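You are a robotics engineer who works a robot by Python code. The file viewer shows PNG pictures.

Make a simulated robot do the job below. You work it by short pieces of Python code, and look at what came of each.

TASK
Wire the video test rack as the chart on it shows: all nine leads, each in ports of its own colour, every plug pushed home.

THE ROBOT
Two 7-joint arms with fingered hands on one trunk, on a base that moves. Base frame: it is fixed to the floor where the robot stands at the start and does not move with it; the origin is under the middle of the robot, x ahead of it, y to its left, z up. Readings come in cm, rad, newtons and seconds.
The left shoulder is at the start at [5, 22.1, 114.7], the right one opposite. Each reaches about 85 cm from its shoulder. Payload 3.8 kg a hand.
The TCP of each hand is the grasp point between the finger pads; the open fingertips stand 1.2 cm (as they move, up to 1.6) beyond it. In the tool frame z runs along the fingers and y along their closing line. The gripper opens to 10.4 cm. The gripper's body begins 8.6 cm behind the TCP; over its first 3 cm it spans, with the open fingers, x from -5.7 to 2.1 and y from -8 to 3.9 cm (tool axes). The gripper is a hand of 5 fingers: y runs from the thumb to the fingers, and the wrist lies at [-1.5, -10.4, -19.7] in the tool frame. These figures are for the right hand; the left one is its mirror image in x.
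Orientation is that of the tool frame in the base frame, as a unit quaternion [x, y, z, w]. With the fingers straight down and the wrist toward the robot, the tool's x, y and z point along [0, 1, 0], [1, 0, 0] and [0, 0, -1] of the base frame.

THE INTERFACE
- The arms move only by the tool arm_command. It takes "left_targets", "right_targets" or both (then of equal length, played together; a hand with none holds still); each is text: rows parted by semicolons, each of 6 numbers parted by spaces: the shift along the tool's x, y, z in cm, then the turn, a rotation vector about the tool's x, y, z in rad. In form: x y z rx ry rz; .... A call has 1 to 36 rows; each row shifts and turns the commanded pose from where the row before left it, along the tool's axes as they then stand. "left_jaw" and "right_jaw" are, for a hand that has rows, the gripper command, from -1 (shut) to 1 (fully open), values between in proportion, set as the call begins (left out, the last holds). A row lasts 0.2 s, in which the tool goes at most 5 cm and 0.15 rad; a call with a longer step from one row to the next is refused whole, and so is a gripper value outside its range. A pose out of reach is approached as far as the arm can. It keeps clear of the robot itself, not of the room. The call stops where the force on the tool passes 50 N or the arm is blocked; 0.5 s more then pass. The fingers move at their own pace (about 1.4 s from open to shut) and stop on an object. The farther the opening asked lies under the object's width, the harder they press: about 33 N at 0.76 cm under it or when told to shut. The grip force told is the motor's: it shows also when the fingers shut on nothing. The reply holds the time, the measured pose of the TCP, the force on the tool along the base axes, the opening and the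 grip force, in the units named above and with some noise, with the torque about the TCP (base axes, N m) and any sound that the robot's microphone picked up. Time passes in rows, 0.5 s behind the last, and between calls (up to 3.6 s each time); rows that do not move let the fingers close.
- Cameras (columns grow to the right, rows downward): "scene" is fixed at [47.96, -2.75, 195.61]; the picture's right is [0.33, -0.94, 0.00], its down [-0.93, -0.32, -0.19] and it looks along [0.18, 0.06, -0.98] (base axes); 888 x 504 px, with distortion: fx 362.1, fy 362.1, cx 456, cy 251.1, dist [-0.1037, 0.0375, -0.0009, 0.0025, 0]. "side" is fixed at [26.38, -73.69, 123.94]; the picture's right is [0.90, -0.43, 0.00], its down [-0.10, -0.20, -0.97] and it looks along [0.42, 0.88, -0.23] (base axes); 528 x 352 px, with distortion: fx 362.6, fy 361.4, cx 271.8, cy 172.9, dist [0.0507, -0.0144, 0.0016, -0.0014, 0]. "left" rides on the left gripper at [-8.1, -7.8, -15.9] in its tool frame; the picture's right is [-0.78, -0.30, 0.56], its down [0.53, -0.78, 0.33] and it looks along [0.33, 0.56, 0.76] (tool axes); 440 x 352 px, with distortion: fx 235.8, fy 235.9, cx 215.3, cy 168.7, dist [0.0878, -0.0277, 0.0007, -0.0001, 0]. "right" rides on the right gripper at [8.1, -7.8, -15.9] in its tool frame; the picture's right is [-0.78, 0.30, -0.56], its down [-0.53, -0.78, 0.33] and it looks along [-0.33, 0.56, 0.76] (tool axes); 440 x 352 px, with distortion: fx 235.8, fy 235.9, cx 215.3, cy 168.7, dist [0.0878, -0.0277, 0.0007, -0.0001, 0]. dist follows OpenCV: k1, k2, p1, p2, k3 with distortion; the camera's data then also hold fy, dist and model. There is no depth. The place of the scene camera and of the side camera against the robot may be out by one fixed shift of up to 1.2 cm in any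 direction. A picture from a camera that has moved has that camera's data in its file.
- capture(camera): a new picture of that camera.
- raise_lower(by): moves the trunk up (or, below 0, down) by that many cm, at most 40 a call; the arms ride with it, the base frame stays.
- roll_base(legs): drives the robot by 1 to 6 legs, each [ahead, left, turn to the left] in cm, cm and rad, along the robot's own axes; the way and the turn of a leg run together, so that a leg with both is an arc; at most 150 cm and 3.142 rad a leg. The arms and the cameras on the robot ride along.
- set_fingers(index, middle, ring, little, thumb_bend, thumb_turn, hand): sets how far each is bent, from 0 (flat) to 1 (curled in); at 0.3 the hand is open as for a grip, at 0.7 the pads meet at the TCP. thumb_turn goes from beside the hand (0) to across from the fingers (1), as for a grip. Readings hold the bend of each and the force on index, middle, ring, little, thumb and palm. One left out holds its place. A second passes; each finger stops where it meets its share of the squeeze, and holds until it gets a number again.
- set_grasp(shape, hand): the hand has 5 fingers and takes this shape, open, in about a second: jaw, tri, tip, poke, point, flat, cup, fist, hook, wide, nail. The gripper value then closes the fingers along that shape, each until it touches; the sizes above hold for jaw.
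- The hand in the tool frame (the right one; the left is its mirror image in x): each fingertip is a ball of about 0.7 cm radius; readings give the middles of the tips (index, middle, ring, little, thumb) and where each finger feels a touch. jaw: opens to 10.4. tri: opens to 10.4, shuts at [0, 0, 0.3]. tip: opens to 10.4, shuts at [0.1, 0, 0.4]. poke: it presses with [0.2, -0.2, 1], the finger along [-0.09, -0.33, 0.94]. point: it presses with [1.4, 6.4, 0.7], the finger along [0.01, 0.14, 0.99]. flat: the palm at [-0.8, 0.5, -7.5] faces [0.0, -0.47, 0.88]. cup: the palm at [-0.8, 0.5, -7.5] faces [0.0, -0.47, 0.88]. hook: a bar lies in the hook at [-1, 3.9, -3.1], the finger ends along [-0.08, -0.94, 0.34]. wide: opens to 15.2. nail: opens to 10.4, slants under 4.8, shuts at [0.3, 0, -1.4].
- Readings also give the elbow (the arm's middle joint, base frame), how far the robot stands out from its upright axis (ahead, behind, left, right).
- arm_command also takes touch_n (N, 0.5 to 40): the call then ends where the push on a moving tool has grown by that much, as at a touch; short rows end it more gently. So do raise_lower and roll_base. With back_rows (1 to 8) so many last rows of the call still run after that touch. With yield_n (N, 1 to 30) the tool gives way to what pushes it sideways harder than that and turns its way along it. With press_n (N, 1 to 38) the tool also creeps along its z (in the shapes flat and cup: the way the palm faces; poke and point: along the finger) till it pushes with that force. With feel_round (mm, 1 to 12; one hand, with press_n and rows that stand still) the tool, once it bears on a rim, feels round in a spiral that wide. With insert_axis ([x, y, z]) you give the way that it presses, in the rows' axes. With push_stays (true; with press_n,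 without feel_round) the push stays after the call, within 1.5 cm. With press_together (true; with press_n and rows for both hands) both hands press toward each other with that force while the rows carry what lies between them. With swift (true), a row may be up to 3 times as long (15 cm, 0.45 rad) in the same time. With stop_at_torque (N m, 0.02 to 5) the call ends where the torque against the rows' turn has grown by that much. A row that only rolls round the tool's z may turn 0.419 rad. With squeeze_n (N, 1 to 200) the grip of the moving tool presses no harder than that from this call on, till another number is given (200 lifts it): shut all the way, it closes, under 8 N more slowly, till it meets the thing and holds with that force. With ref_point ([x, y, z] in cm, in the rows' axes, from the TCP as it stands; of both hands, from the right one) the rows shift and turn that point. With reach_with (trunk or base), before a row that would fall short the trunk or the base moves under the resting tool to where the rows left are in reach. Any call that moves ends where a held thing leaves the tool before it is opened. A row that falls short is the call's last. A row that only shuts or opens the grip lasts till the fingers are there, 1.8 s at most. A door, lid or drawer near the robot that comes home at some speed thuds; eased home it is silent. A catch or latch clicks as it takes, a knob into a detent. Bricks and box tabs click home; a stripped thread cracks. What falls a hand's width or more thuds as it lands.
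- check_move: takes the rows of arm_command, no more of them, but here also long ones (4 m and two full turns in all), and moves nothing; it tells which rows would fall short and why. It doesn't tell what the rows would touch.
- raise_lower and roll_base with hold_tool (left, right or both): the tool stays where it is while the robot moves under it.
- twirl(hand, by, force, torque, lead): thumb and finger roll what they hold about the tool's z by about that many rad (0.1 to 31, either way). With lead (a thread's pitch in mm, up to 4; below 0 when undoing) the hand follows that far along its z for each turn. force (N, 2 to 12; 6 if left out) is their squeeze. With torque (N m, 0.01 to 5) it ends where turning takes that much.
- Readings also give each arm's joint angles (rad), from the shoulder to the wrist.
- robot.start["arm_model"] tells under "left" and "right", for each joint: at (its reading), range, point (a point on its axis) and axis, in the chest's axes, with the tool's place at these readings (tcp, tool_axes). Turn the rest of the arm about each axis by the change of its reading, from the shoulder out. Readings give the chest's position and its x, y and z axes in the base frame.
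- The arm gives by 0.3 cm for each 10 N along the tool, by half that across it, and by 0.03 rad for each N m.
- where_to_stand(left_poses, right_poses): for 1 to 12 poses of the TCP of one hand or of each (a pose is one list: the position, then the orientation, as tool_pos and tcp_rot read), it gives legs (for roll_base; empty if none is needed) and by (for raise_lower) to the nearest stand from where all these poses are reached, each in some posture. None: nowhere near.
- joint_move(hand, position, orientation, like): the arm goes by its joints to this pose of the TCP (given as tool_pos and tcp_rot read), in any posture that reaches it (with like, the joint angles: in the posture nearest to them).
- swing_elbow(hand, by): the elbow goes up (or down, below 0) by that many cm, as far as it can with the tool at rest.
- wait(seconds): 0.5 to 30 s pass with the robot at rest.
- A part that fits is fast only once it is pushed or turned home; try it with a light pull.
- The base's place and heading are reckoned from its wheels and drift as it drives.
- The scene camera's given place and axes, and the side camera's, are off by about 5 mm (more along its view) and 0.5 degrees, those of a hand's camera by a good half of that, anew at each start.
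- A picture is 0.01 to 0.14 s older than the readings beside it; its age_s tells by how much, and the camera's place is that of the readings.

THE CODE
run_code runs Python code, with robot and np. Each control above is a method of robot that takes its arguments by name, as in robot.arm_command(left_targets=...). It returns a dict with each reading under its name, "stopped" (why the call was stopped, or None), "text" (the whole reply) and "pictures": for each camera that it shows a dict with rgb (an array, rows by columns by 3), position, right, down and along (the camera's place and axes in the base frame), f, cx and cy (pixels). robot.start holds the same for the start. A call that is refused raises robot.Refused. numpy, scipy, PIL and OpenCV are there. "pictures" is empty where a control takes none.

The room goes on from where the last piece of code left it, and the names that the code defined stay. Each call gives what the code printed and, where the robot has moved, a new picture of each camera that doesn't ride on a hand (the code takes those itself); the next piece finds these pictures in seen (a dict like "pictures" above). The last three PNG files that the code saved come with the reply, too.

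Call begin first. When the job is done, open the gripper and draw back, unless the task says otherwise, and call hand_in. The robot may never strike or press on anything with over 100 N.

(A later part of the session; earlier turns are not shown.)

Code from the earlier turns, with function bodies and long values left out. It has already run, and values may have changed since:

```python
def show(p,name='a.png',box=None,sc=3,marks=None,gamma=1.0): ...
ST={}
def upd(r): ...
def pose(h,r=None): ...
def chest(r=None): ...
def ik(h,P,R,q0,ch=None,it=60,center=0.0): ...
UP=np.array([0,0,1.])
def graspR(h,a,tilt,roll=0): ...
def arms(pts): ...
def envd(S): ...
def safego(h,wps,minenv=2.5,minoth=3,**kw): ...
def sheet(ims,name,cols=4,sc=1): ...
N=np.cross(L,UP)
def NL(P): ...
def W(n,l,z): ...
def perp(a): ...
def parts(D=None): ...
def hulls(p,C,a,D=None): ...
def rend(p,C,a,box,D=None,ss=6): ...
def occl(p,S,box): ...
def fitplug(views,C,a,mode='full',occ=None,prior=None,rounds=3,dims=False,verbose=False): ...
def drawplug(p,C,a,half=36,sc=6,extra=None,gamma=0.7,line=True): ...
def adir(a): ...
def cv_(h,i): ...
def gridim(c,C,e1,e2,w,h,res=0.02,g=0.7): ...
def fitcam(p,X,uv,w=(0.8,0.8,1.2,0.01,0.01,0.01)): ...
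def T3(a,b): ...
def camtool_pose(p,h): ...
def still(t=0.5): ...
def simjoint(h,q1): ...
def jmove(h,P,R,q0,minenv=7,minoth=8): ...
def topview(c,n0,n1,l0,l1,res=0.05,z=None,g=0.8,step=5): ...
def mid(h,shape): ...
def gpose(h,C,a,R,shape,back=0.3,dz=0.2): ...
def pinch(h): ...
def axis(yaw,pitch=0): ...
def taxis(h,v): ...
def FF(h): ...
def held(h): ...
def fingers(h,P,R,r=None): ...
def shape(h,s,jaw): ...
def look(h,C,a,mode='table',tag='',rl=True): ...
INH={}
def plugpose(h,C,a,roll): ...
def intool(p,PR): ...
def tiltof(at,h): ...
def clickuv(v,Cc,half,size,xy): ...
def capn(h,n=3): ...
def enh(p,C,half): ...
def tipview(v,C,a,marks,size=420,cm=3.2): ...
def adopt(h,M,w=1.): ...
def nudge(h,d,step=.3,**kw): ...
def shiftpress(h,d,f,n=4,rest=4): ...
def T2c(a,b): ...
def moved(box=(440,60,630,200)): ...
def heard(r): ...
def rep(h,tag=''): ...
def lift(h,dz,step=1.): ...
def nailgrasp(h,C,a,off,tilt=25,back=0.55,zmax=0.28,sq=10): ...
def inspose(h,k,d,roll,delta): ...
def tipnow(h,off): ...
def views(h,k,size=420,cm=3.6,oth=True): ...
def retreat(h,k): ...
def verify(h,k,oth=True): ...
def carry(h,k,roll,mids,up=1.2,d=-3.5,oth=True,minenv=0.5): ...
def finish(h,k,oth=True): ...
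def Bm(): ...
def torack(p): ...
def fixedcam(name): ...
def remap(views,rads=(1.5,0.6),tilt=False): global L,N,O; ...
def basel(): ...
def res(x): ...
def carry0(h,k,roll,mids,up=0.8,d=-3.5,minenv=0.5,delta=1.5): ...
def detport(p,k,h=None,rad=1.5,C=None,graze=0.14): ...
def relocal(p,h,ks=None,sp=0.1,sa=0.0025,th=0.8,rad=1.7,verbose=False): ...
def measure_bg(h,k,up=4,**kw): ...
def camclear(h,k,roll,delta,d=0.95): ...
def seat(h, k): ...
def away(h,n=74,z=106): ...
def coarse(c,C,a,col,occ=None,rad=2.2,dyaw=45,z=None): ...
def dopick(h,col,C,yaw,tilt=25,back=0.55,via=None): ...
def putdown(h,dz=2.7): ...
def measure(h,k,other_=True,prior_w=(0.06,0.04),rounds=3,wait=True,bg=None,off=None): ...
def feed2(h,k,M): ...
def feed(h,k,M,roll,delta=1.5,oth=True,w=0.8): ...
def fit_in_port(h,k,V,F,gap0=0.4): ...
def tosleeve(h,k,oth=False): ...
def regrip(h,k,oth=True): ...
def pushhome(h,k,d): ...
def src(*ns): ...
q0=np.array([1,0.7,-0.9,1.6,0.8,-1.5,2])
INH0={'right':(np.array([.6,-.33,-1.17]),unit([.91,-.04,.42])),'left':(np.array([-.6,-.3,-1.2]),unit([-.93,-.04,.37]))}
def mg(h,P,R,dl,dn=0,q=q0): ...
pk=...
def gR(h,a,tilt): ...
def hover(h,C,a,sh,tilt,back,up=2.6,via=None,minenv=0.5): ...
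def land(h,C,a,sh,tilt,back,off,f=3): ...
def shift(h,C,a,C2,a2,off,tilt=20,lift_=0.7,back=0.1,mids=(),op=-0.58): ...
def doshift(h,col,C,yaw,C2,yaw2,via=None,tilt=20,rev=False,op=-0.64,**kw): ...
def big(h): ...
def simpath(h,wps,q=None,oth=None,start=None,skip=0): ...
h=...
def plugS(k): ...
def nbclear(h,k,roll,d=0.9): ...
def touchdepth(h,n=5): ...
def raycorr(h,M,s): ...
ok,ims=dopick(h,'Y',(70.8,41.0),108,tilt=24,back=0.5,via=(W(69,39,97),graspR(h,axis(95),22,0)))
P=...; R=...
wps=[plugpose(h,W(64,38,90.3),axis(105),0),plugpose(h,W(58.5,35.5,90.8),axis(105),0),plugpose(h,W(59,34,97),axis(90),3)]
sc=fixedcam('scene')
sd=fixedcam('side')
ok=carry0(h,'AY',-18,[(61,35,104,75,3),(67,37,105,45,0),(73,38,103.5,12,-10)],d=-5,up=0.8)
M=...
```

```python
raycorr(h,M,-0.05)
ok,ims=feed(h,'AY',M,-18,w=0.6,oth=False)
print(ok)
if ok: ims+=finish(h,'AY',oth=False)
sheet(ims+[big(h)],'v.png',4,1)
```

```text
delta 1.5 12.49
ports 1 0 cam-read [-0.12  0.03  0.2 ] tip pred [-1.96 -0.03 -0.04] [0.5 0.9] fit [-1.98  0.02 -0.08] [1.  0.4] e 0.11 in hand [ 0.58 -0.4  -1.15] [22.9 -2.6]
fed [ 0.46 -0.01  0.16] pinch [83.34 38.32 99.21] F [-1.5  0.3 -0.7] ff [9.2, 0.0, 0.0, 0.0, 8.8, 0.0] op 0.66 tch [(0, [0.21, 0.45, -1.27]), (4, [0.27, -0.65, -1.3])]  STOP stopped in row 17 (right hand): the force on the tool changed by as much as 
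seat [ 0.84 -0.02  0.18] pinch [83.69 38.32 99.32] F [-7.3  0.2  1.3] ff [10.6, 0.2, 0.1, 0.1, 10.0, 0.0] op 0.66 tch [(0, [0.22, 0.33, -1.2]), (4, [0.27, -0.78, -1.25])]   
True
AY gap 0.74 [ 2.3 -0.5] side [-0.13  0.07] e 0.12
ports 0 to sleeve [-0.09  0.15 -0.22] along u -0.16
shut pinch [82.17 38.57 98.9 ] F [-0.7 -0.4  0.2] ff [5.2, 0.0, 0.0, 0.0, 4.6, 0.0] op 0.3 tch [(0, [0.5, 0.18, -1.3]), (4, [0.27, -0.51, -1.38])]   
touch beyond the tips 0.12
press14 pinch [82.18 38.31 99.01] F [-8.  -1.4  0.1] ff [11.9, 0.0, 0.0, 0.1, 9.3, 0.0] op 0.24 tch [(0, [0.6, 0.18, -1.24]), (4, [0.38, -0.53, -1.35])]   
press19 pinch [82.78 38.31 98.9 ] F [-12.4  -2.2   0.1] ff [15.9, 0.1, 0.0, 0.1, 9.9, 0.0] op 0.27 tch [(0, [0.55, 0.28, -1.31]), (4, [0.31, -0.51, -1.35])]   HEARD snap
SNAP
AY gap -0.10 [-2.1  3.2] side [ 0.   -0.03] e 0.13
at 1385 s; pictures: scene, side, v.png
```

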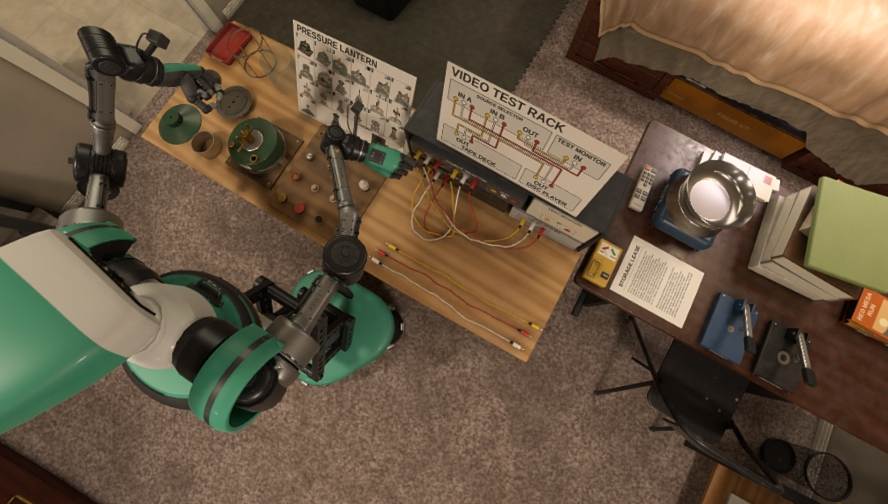

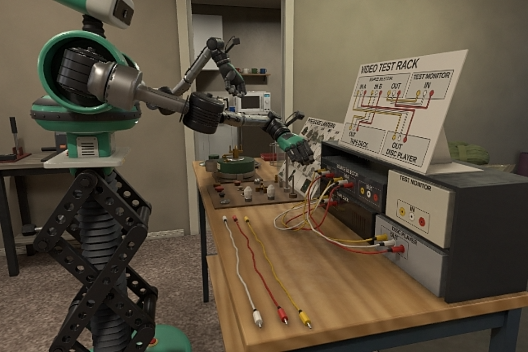

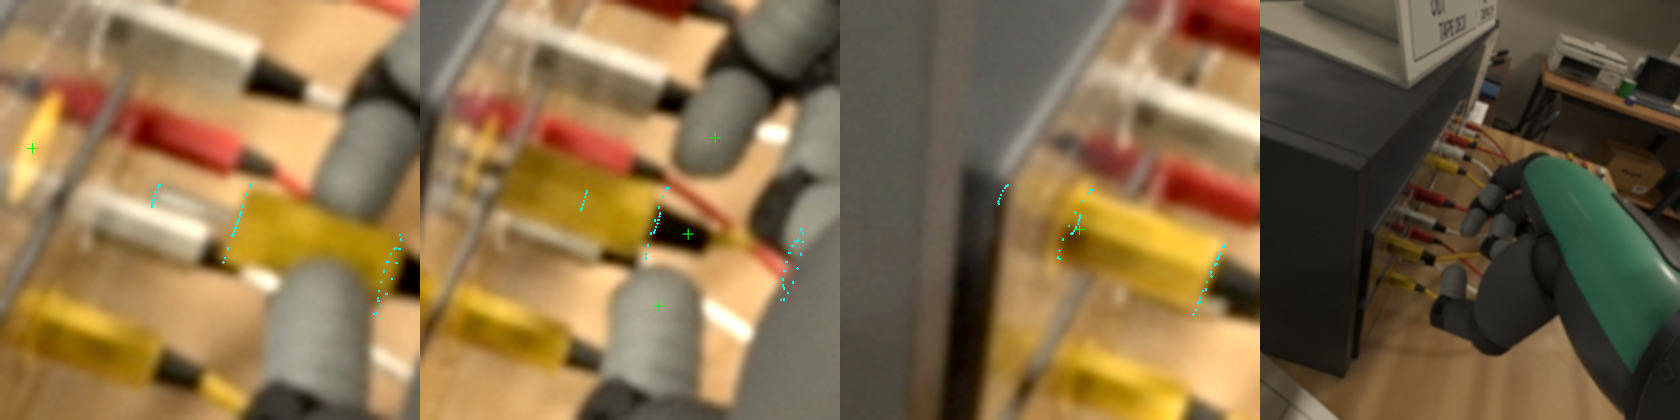

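```python
P,R=pose(h)
r=safego(h,[(P-N*3+UP*2.5,R),(W(68,34,106),graspR(h,axis(45),20,5))],quiet=True,minenv=0.3)
cp,cR=chest();INH.update(INH0)
for dl in (0,-10,-20):
    print(dl,[pk('right',n,l,90,t,s) for n,l,t,s in((58.8,33.7,22,'nail'),(52.5,36,12,'tip'),(55.5,35.7,22,'nail'),(50,36,22,'nail'))],[mg('right',*inspose('right',k,0.9,35,1.5),dl) for k in('OY','OW','OR')])
for k in('OY','OW','OR'): print(k,[(ro,nbclear(h,k,ro),camclear(h,k,ro,1.5)[0]) for ro in(30,35)])
sc=fixedcam('scene')
topview(sc,45,92,-22,48,0.06).save('top.png')
sheet([capn(h)['rgb']],'v.png',1,2)
```

```text
0 ['0.53/12', '0.24/15', '0.42/12', '0.28/13'] ['0.72/8', '0.75/8', '0.59/8']
-10 ['0.50/12', '0.27/15', '0.41/12', '0.28/13'] ['0.61/8', '0.65/8', '0.69/8']
-20 ['0.58/12', '0.42/15', '0.52/12', '0.39/13'] ['0.51/8', '0.54/8', '0.57/8']
OY [(30, (2.19, 2.74, (1.2, 'rack', 2)), np.float64(3.21)), (35, (2.51, 3.02, (1.2, 'rack', 2)), np.float64(3.12))]
OW [(30, (4.99, 5.64, (1.2, 'rack', 2)), np.float64(3.17)), (35, (5.29, 5.9, (1.2, 'rack', 2)), np.float64(3.08))]
OR [(30, (5.32, 7.09, (1.2, 'rack', 2)), np.float64(3.13)), (35, (5.05, 6.85, (1.2, 'rack', 2)), np.float64(3.04))]
at 1388 s; pictures: scene, side, top.png, v.png
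```

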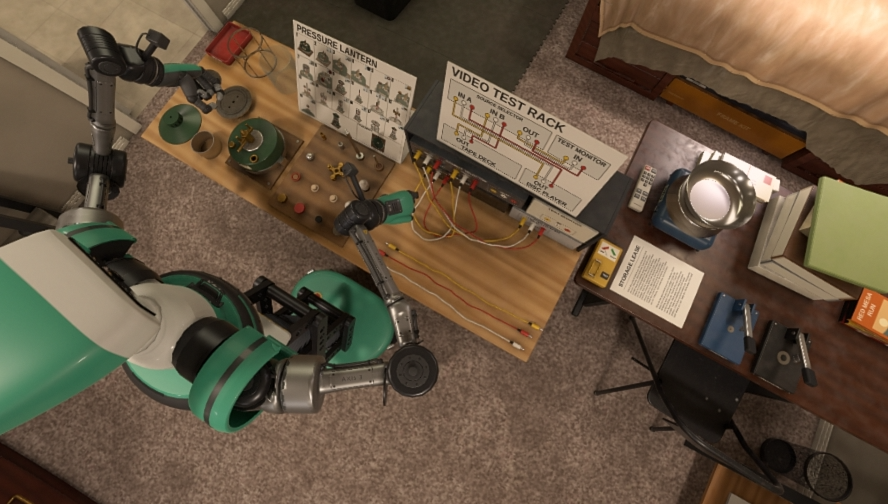

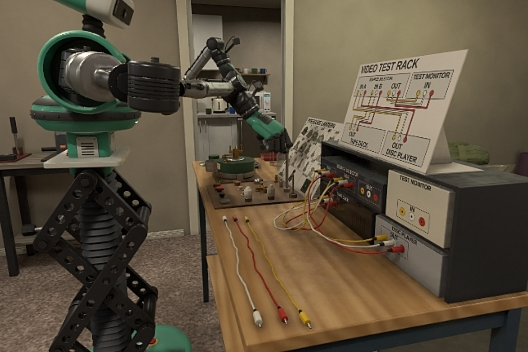

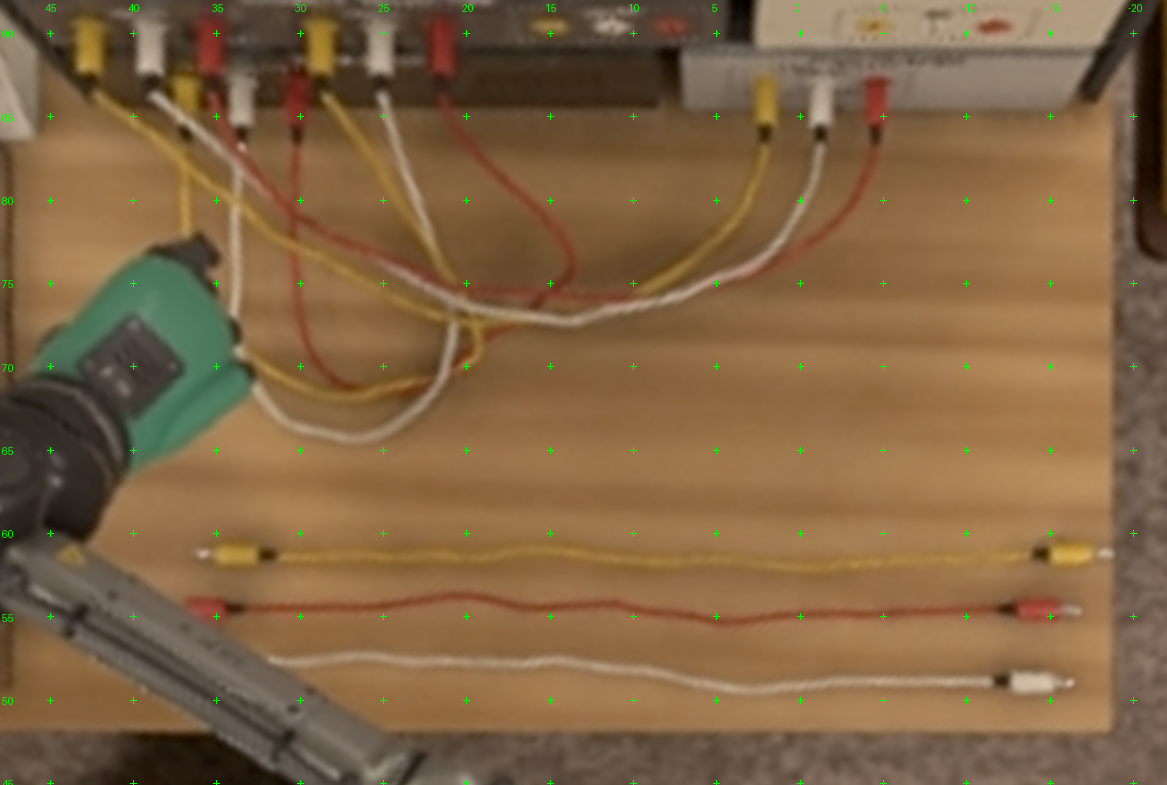

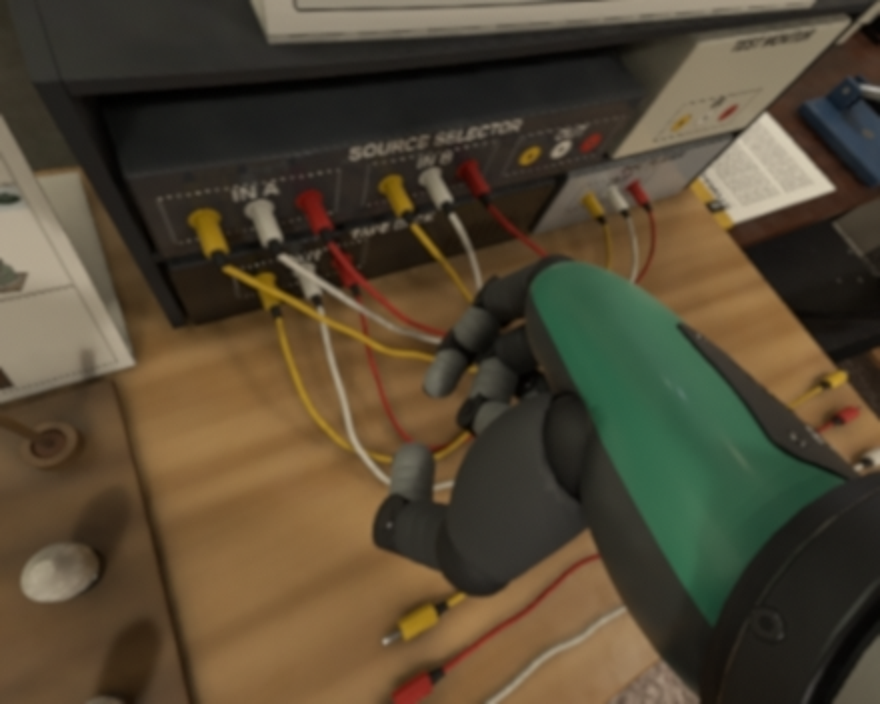

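```python
ok,ims=doshift(h,'Y',(58.8,33.8),90,(61.5,39.0),88,via=(W(60,33,96),graspR(h,axis(85),12,0)),tilt=12,lift_=0.6,op=-0.65)
print(ok)
if ok:
    ok,i2=dopick(h,'Y',(61.4,38.9),88,tilt=22,back=0.5);ims+=i2;print(ok)
if ok:
    ok=carry0(h,'OY',33,[(62,35,97,80,8),(64,27,103,55,18),(70,17,104,20,30)],d=-5,up=0.8)
    if ok: M=measure(h,'OY',other_=False);ims+=M['ims'];touchdepth(h)
sheet(ims+[big(h)],'v.png',5,0.8)
sc=fixedcam('scene')
topview(sc,45,92,-22,48,0.06).save('top.png')
```

```text
{'e': 0.0, 'm': 0.27, 'env': (1.8, 'table', 43), 'oth': 36.5, 'q': array([ 0.81,  1.05, -1.37,  2.04,  0.4 , -0.89,  1.4 ])}
hover ports 0 score 0.97 plug [58.8  33.52 86.72] yaw 88 e 0.04 moved 0.3
landed pinch [58.47 33.5  86.92] F [-0.2 -0.2  1.8] ff [0.0, 0.0, 0.0, 0.0, 3.7, 0.0] op 1.65 tch [(4, [-0.62, -1.91, 1.14])]   
moved pinch [61.54 38.9  87.06] F [ 0.8 -0.3  0.3] ff [2.8, 0.1, 0.1, 0.0, 2.7, 0.0] op 0.51 tch [(0, [-0.04, 0.6, 0.58]), (4, [-0.02, -0.49, 0.45])]   
True
hover ports 0 score 1.04 plug [61.57 38.94 86.72] yaw 87 e 0.07 moved 0.2
landed pinch [61.56 38.59 86.82] F [-0.1 -0.   0.8] ff [0.3, 0.0, 0.1, 0.0, 2.7, 0.0] op 2.2 tch [(0, [-0.21, 2.19, -0.72]), (4, [-0.19, -2.17, -0.84])]   
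held ports 0 cam-read [ 0.17 -0.15 -0.02] plug [61.48 38.95 86.72] [87.67  0.  ] e 0.081
in hand [ 0.73 -0.33 -1.26] [20.  -0.6] pinch [ 0.34 -0.1  -1.47]
lifted pinch [61.41 38.66 89.2 ] F [ 0.3  0.3 -0.3] ff [7.4, 0.0, 0.0, 0.0, 7.4, 0.0] op 0.69 tch [(0, [0.28, 0.44, -1.33]), (4, [0.27, -0.74, -1.53])]   
True
carried pinch [77.6  13.87 99.86] F [-0.3  0.5  0.3] ff [7.3, 0.0, 0.0, 0.0, 7.3, 0.1] op 0.67 tch [(0, [0.29, 0.54, -1.33]), (4, [0.33, -0.7, -1.46])]   
ports 3 0 cam-read [-0.08  0.13  0.03] tip pred [-5.18  0.22  0.87] [-0.8  1.5] fit [-5.24  0.26  0.88] [0.4 1.7] e 0.08 in hand [ 0.67 -0.32 -1.29] [20.5 -1.7]
touch [ 0.32 -0.1  -1.44] tips [ 0.34 -0.1  -1.47] axis by touch lies -0.00 deeper than by sight
at 1431 s; pictures: scene, side, v.png, top.png
```

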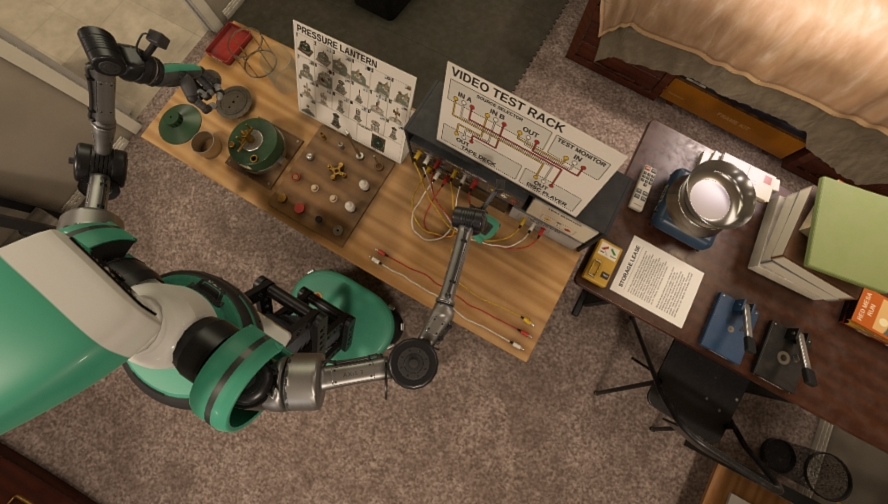

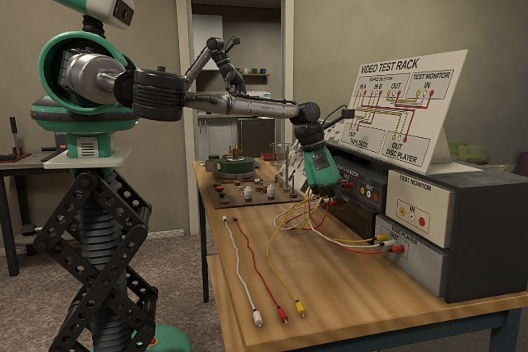

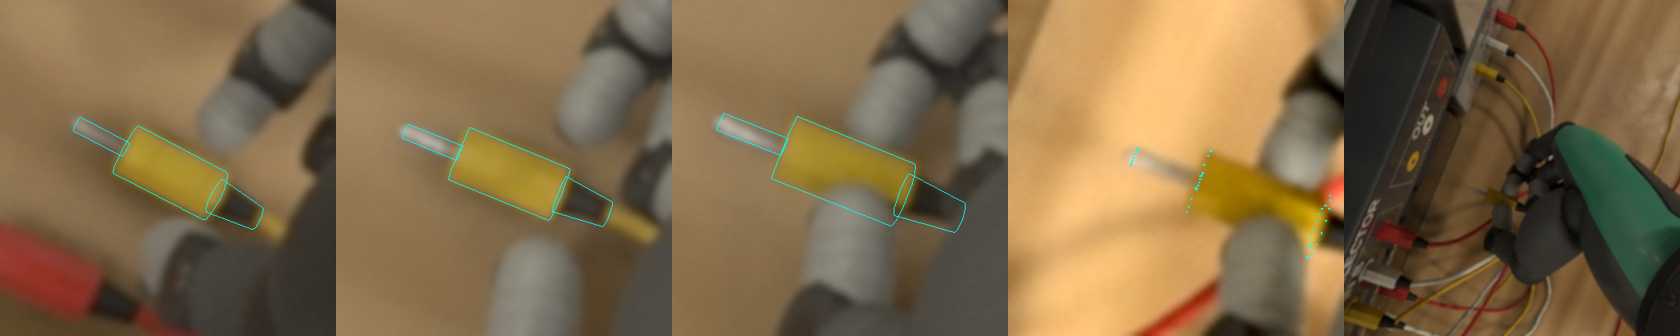

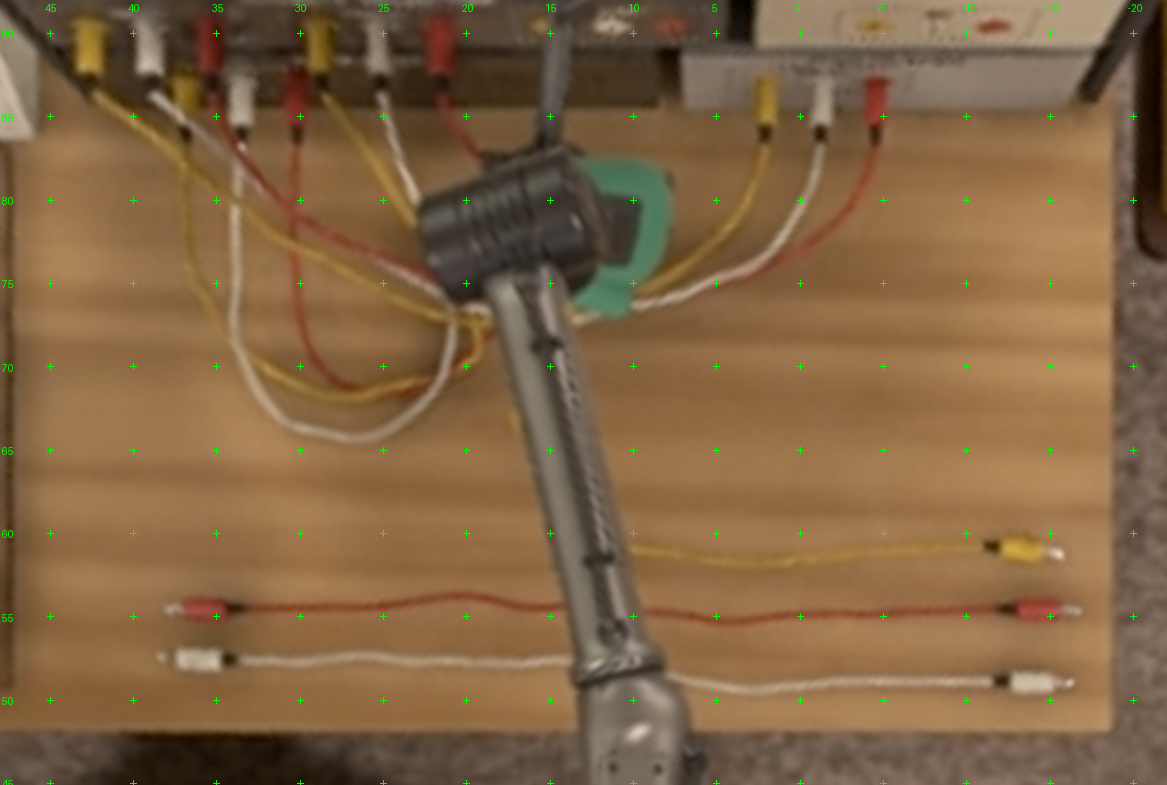

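```python
ok,ims=feed(h,'OY',M,33,w=0.6,oth=False)
print(ok)
if ok: ims+=finish(h,'OY',oth=False)
sheet(ims+[big(h)],'v.png',4,1)
```

```text
delta 1.5 1.88
ports 3 0 cam-read [-0.19  0.08 -0.06] tip pred [-1.99  0.04 -0.09] [-1.1  0.8] fit [-2.01  0.07 -0.09] [-0.2  0.9] e 0.07 in hand [ 0.67 -0.32 -1.29] [20.6 -2. ]
fed [ 0.18 -0.18  0.01] pinch [83.05 13.55 99.07] F [-2.   0.3  0.4] ff [7.6, 0.0, 0.0, 0.0, 8.1, 0.1] op 0.68 tch [(0, [0.3, 0.42, -1.28]), (4, [0.36, -0.67, -1.36])]  STOP stopped in row 18 (right hand): the force on the tool changed by as much as 
seat [ 0.86 -0.07  0.13] pinch [83.73 13.67 99.19] F [-6.   0.3  0.2] ff [7.7, 0.0, 0.0, 0.0, 8.2, 0.0] op 0.67 tch [(0, [0.34, 0.42, -1.38]), (4, [0.19, -0.67, -1.41])]   
True
OY gap 0.66 [0.2 1.5] side [ 0.02 -0.04] e 0.08
ports 0 to sleeve [-0.33  0.26 -0.01] along u -0.15
shut pinch [82.16 13.83 99.03] F [-0.4 -0.1 -0. ] ff [4.4, 0.0, 0.0, 0.0, 3.7, 0.0] op 0.26 tch [(0, [0.52, 0.21, -1.34]), (4, [0.42, -0.51, -1.3])]   
touch beyond the tips 0.09
press14 pinch [82.32 13.61 98.9 ] F [-8.2 -0.5 -0.2] ff [18.5, 0.0, 0.0, 0.1, 9.0, 0.0] op 0.23 tch [(0, [0.86, 0.23, -1.12]), (4, [0.47, -0.6, -1.37])]   
press19 pinch [82.76 13.59 98.9 ] F [-13.2  -0.7   0.1] ff [21.1, 0.0, 0.0, 0.0, 9.8, 0.0] op 0.19 tch [(0, [0.83, 0.41, -1.06]), (4, [0.44, -0.59, -1.38])]   HEARD snap
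SNAP
right at [ 81.73   0.01 100.49] err [0.73 0.15 0.38] ang 0.016 F [0.5, -0.6, 1.4] q [ 1.34  0.89 -1.36  1.03  1.29 -1.23  1.96]
OY gap 0.03 [1.3 1.8] side [-0.07 -0.05] e 0.12
at 1463 s; pictures: scene, side, v.png
```

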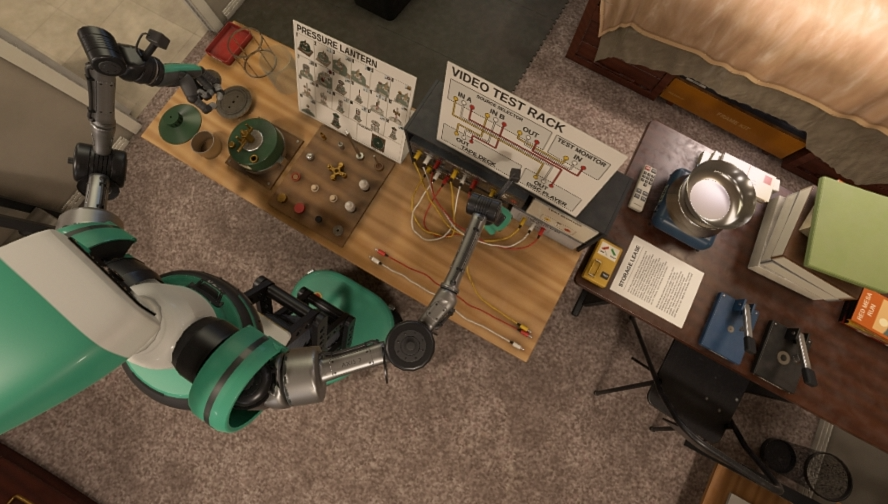

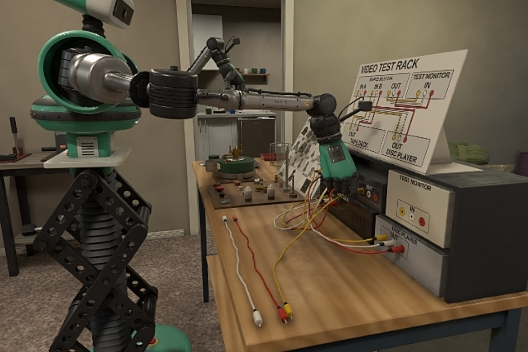

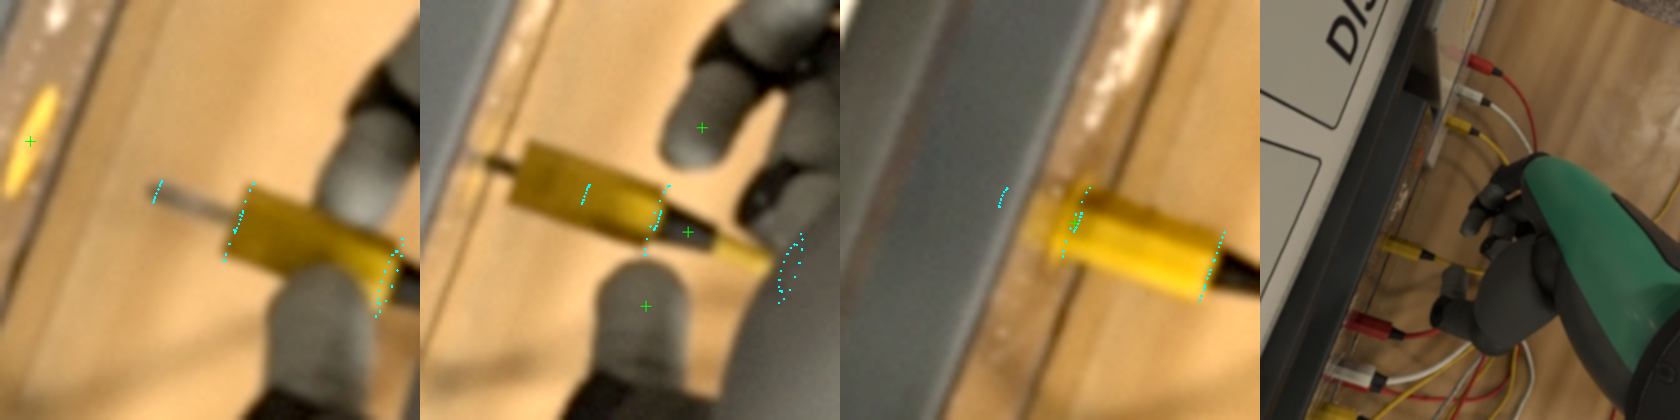

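```python
P,R=pose(h)
r=safego(h,[(P-N*3+UP*2.5,R),(W(68,18,107),graspR(h,axis(45),20,15))],quiet=True,minenv=0.3)
ok,ims=doshift(h,'R',(55.5,35.6),90,(56.5,41.3),89,via=[(W(60,30,103),graspR(h,axis(80),14,5)),(W(56,35,95),graspR(h,axis(88),12,0))],tilt=12,lift_=0.5,op=-0.66)
print(ok)
sheet(ims+[big(h)],'v.png',4,1)
sc=fixedcam('scene')
topview(sc,45,92,-22,48,0.06).save('top.png')
```

```text
{'e': 0.0, 'm': 0.16, 'env': (1.8, 'table', 43), 'oth': 37.2, 'q': array([ 0.4 ,  1.  , -1.03,  2.18,  0.26, -1.02,  1.31])}
hover ports 0 score 0.99 plug [55.43 35.47 86.72] yaw 89 e 0.04 moved 0.1
landed pinch [55.31 35.5  86.83] F [-0.2  0.2  1.6] ff [0.0, 0.0, 0.1, 0.0, 3.3, 0.0] op 1.76 tch [(4, [-0.47, -1.88, 1.09])]   
moved pinch [56.46 41.28 86.91] F [-1.1 -0.1  1.9] ff [4.2, 0.1, 0.2, 0.1, 3.9, 0.0] op 0.3 tch [(0, [0.18, 0.5, 0.63]), (4, [-0.03, -0.7, 0.58])]   
True
at 1483 s; pictures: scene, side, v.png, top.png
```

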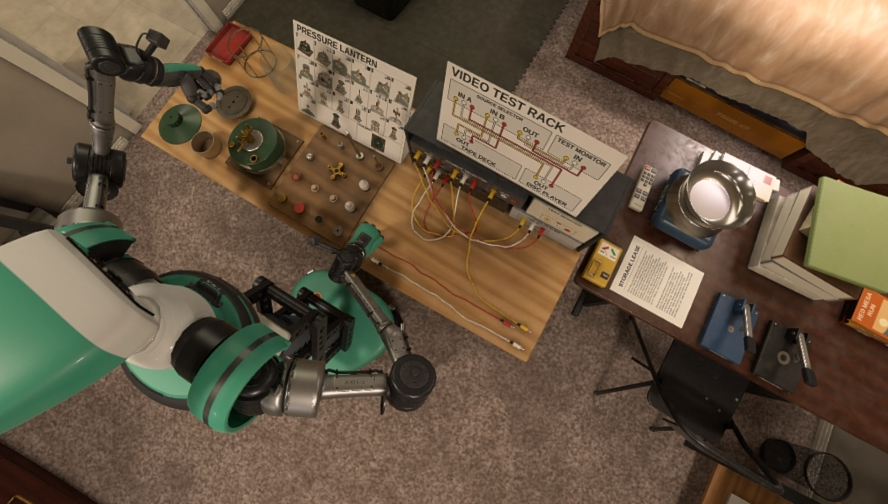

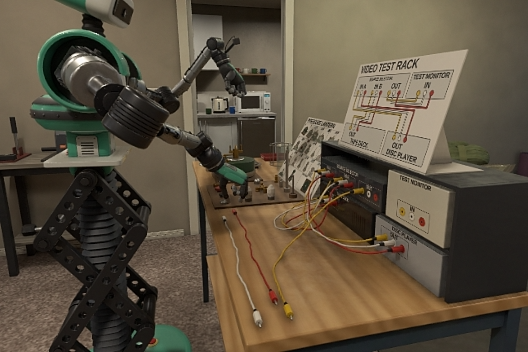

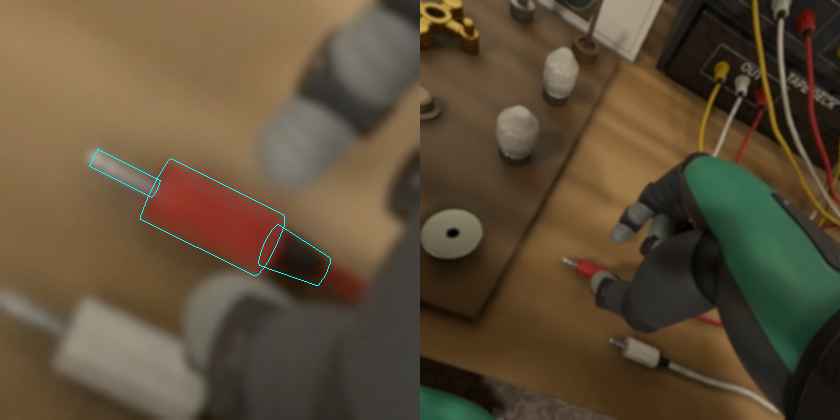

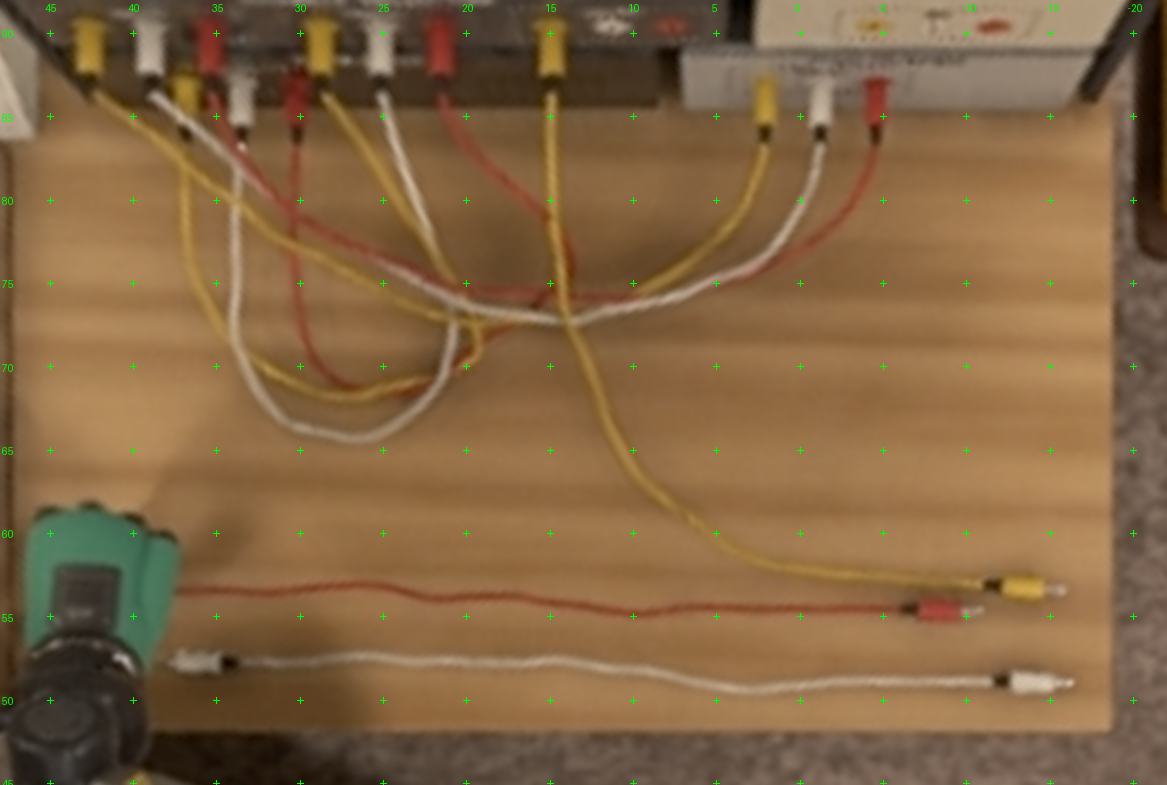

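```python
r=safego(h,[(W(58,38,98),pose(h)[1]),(W(66,32,108),graspR(h,axis(35),25,15))],quiet=True,minenv=1)
if r:
    r=upd(robot.roll_base(legs=[[0,-33,0]]));print(r['stopped'],basel())
    still();cr=capn('right')
    safego(h,[(W(72,8,106),graspR(h,axis(30),25,15))],quiet=True);still();cr2=capn('right')
    safego(h,[(W(72,-12,103),graspR(h,axis(35),25,10))],quiet=True);still();cr3=capn('right')
    remap([cr,cr2,cr3],rads=(2.2,1.0,0.6))
    for c in(cr,cr2,cr3): relocal(c,c['h'],verbose=True)
    sheet([cr['rgb'],cr2['rgb'],cr3['rgb']],'v.png',3,1.2)
    cp,cR=chest();dl=0
    print([pk('right',57,-13,90,10,'tip')],[pk('right',70,-10,y,8,'tip') for y in(150,165,175,185)],[pk('right',70,-10,y,22,'nail') for y in(-45,-30,-15,0)],[mg('right',*inspose('right',k,0.9,33,1.5),0) for k in('OW','MY','MR')],pk('right',52.3,36,90,22,'nail'),pk('right',56.5,41,90,22,'nail'))
```

```text
None [17.97 20.54  0.  ]
10 shift [-0.17  0.21 -0.  ] deg 0.31 rms 0.43
10 shift [-0.  0. -0.] deg 0.00 rms 0.43
10 shift [-0.  0. -0.] deg -0.00 rms 0.43
reloc right ['OW', 'OR', 'MY', 'MR'] [ 0.1  -0.02 -0.09] [-0.03 -0.01 -0.08] rms 0.03
reloc right ['OW', 'OR', 'MY', 'MR'] [-0.09  0.08  0.09] [ 0.01 -0.04 -0.  ] rms 0.04
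reloc right ['MY', 'MR'] [-0.07  0.01  0.13] [-0.01 -0.    0.05] rms 0.05
['0.53/15'] ['0.81/12', '0.61/9', '0.44/7', 'X'] ['0.23/9', '0.30/12', '0.36/11', '0.44/11'] ['0.49/8', '0.55/8', '0.61/8'] 0.61/12 0.43/12
at 1496 s; pictures: scene, side, v.png
```

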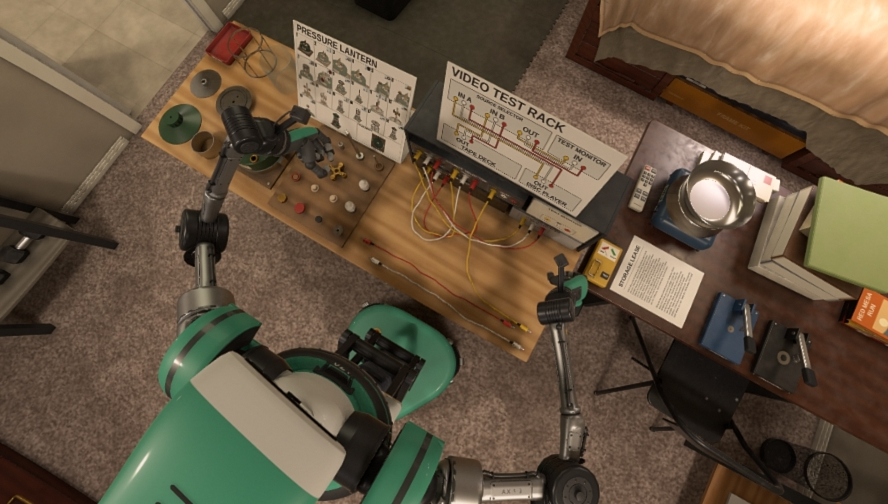

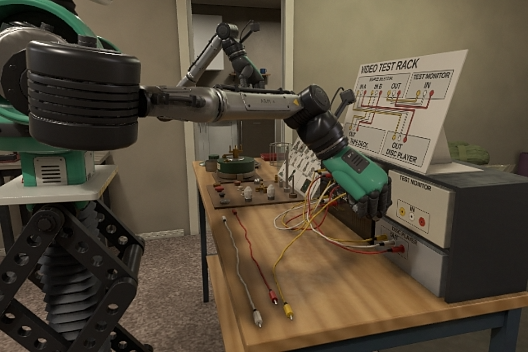

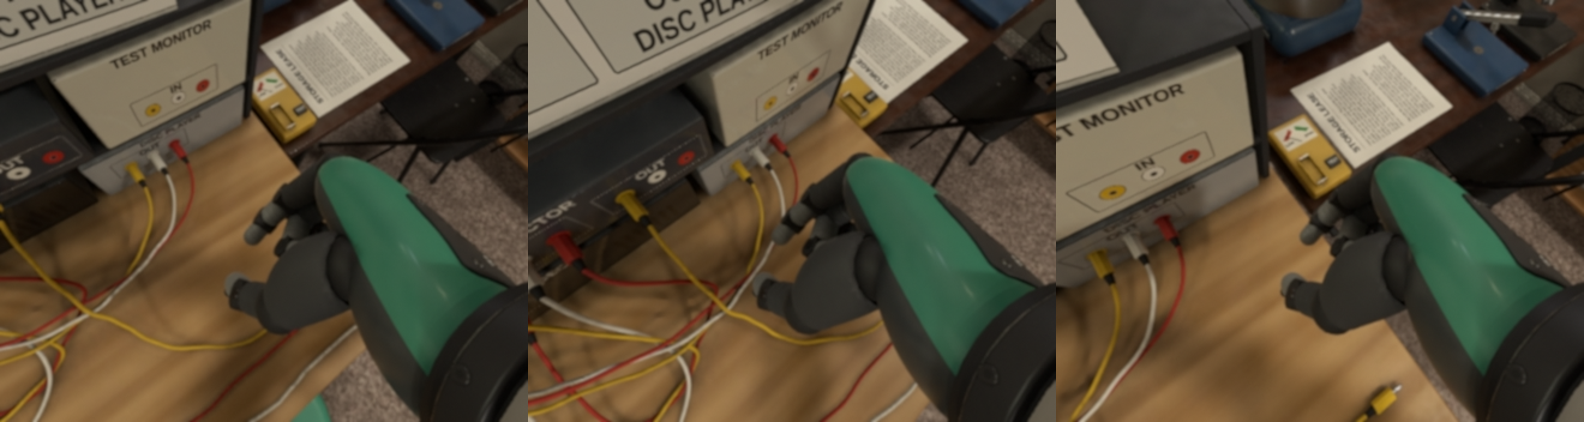

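```python
ok,ims=doshift(h,'Y',(56.8,-13.3),-92,(68.5,-11),-12,via=[(W(64,-12,100),graspR(h,axis(75),14,5)),(W(58,-12,95),graspR(h,axis(88),10,0))],tilt=8,rev=True,op=-0.65,lift_=1.0,mids=[(62.5,-13.5,-55,1.0)])
print(ok)
sheet(ims+[big(h)],'v.png',3,1)
sc=fixedcam('scene')
topview(sc,45,92,-22,48,0.06).save('top.png')
```

```text
{'e': 0.0, 'm': 0.36, 'env': (1.8, 'table', 43), 'oth': 47.0, 'q': array([ 0.93,  0.74, -0.95,  0.85,  1.8 , -1.39, -1.45])}
hover ports 0 score 0.91 plug [ 56.86 -13.46  86.72] yaw -93 e 0.09 moved 0.2
landed pinch [ 56.95 -13.29  86.85] F [-0.1 -0.   1.6] ff [0.0, 0.0, 0.0, 0.0, 4.0, 0.1] op 1.65 tch [(4, [-0.65, -1.77, 1.19])]   
moved pinch [ 68.25 -10.96  86.98] F [-0.2  0.7  0.5] ff [3.9, 0.0, 0.0, 0.1, 3.8, 0.0] op 0.69 tch [(0, [0.07, 0.61, 0.45]), (4, [0.01, -0.58, 0.36])]   
True
at 1514 s; pictures: scene, side, v.png, top.png
```

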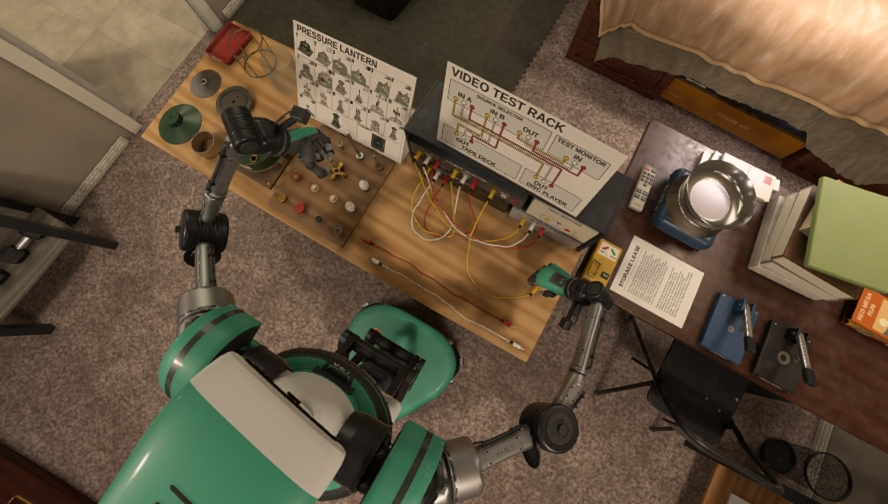

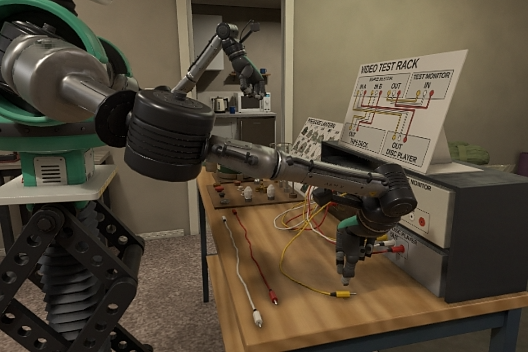

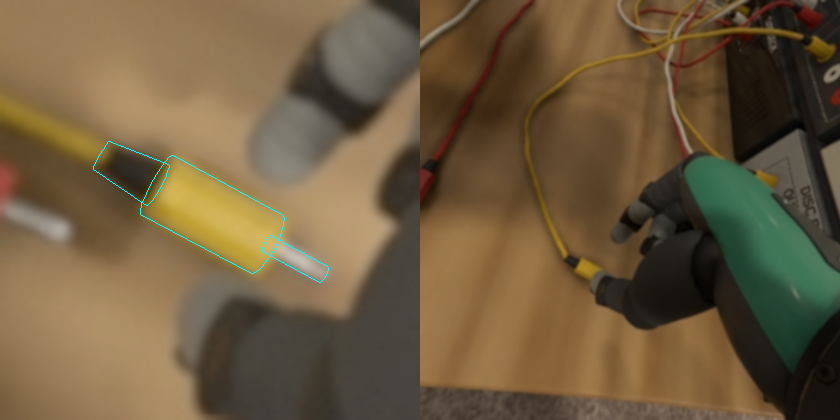

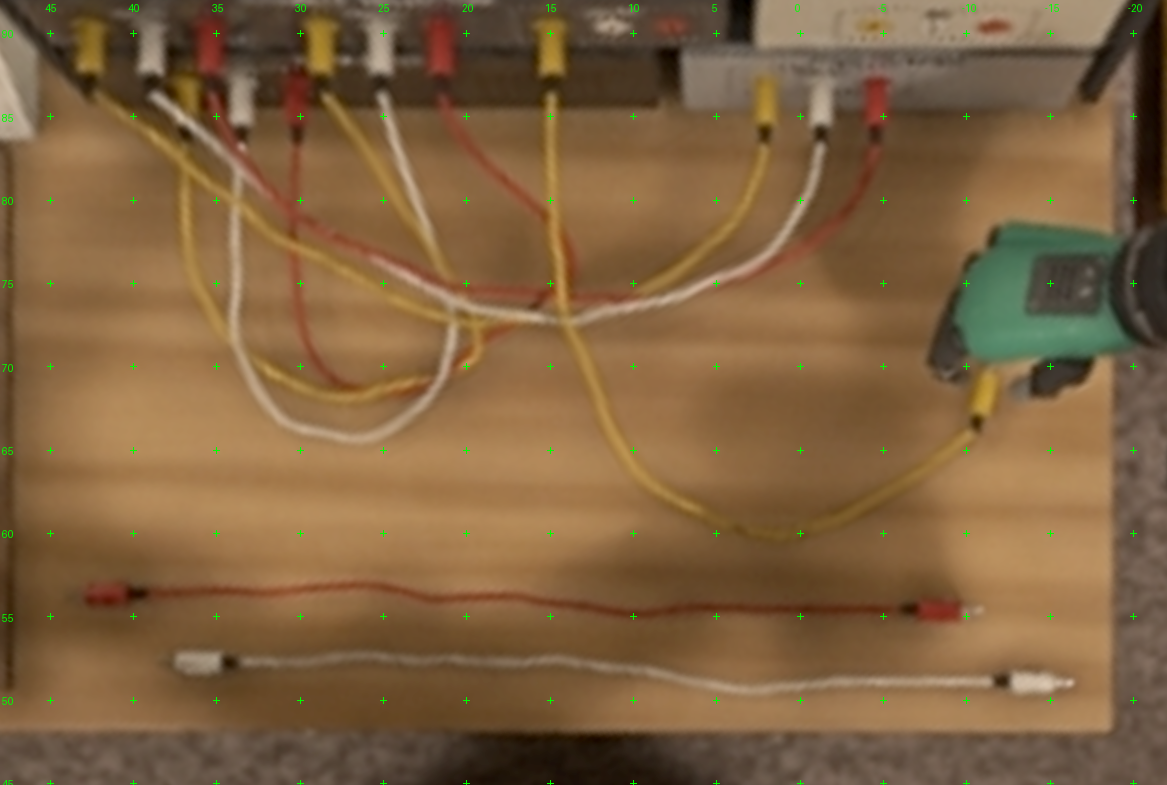

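```python
def turnround(n,l,z=96):
    return safego('right',[(W(n,l,z),graspR('right',axis(100),12,0)),(W(n,l,z),graspR('right',axis(40),20,8)),(W(n,l,z-2),graspR('right',axis(0),23,10))],quiet=True)
r=turnround(67,-12)
if r:
    ok,ims=dopick(h,'Y',(68.3,-11.0),-16,tilt=22,back=0.5)
    print(ok)
    if ok:
        ok=carry0(h,'MY',33,[(70,-9,97,-8,18),(73,-5,103,0,30)],d=-5,up=0.8)
        if ok: M=measure(h,'MY',other_=False);ims+=M['ims'];touchdepth(h)
    sheet(ims+[big(h)],'v.png',4,1)
```

```text
hover ports 0 score 1.00 plug [ 68.5  -10.82  86.72] yaw -14 e 0.08 moved 0.3
landed pinch [ 67.99 -10.76  86.87] F [0.2 0.2 0.4] ff [1.1, 0.0, 0.0, 0.1, 1.9, 0.1] op 2.03 tch [(0, [-0.37, 2.04, -0.81]), (4, [-0.19, -1.99, -0.82])]   
held ports 0 cam-read [-0.03  0.19  0.13] plug [ 68.56 -10.48  86.72] [-7.41  0.  ] e 0.090
in hand [ 0.71 -0.25 -1.06] [20. -7.] pinch [ 0.34 -0.22 -1.49]
lifted pinch [ 67.99 -10.73  89.16] F [ 0.1 -0.1  0.4] ff [8.0, 0.0, 0.0, 0.0, 8.2, 0.0] op 0.74 tch [(0, [0.3, 0.5, -1.31]), (4, [0.33, -0.67, -1.4])]   
True
carried pinch [ 77.61  -3.6  100.05] F [-0.1  0.6 -0.8] ff [8.1, 0.0, 0.0, 0.0, 8.1, 0.0] op 0.73 tch [(0, [0.23, 0.5, -1.21]), (4, [0.28, -0.72, -1.35])]   
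ports 3 0 cam-read [-0.15  0.12  0.06] tip pred [-5.11 -0.11  0.9 ] [-0.8  1.5] fit [-5.14 -0.14  0.9 ] [-2.1  1.3] e 0.09 in hand [ 0.68 -0.27 -1.06] [19.4 -5.8]
touch [ 0.28 -0.11 -1.3 ] tips [ 0.25 -0.11 -1.43] axis by touch lies 0.01 deeper than by sight
at 1541 s; pictures: scene, side, v.png
```

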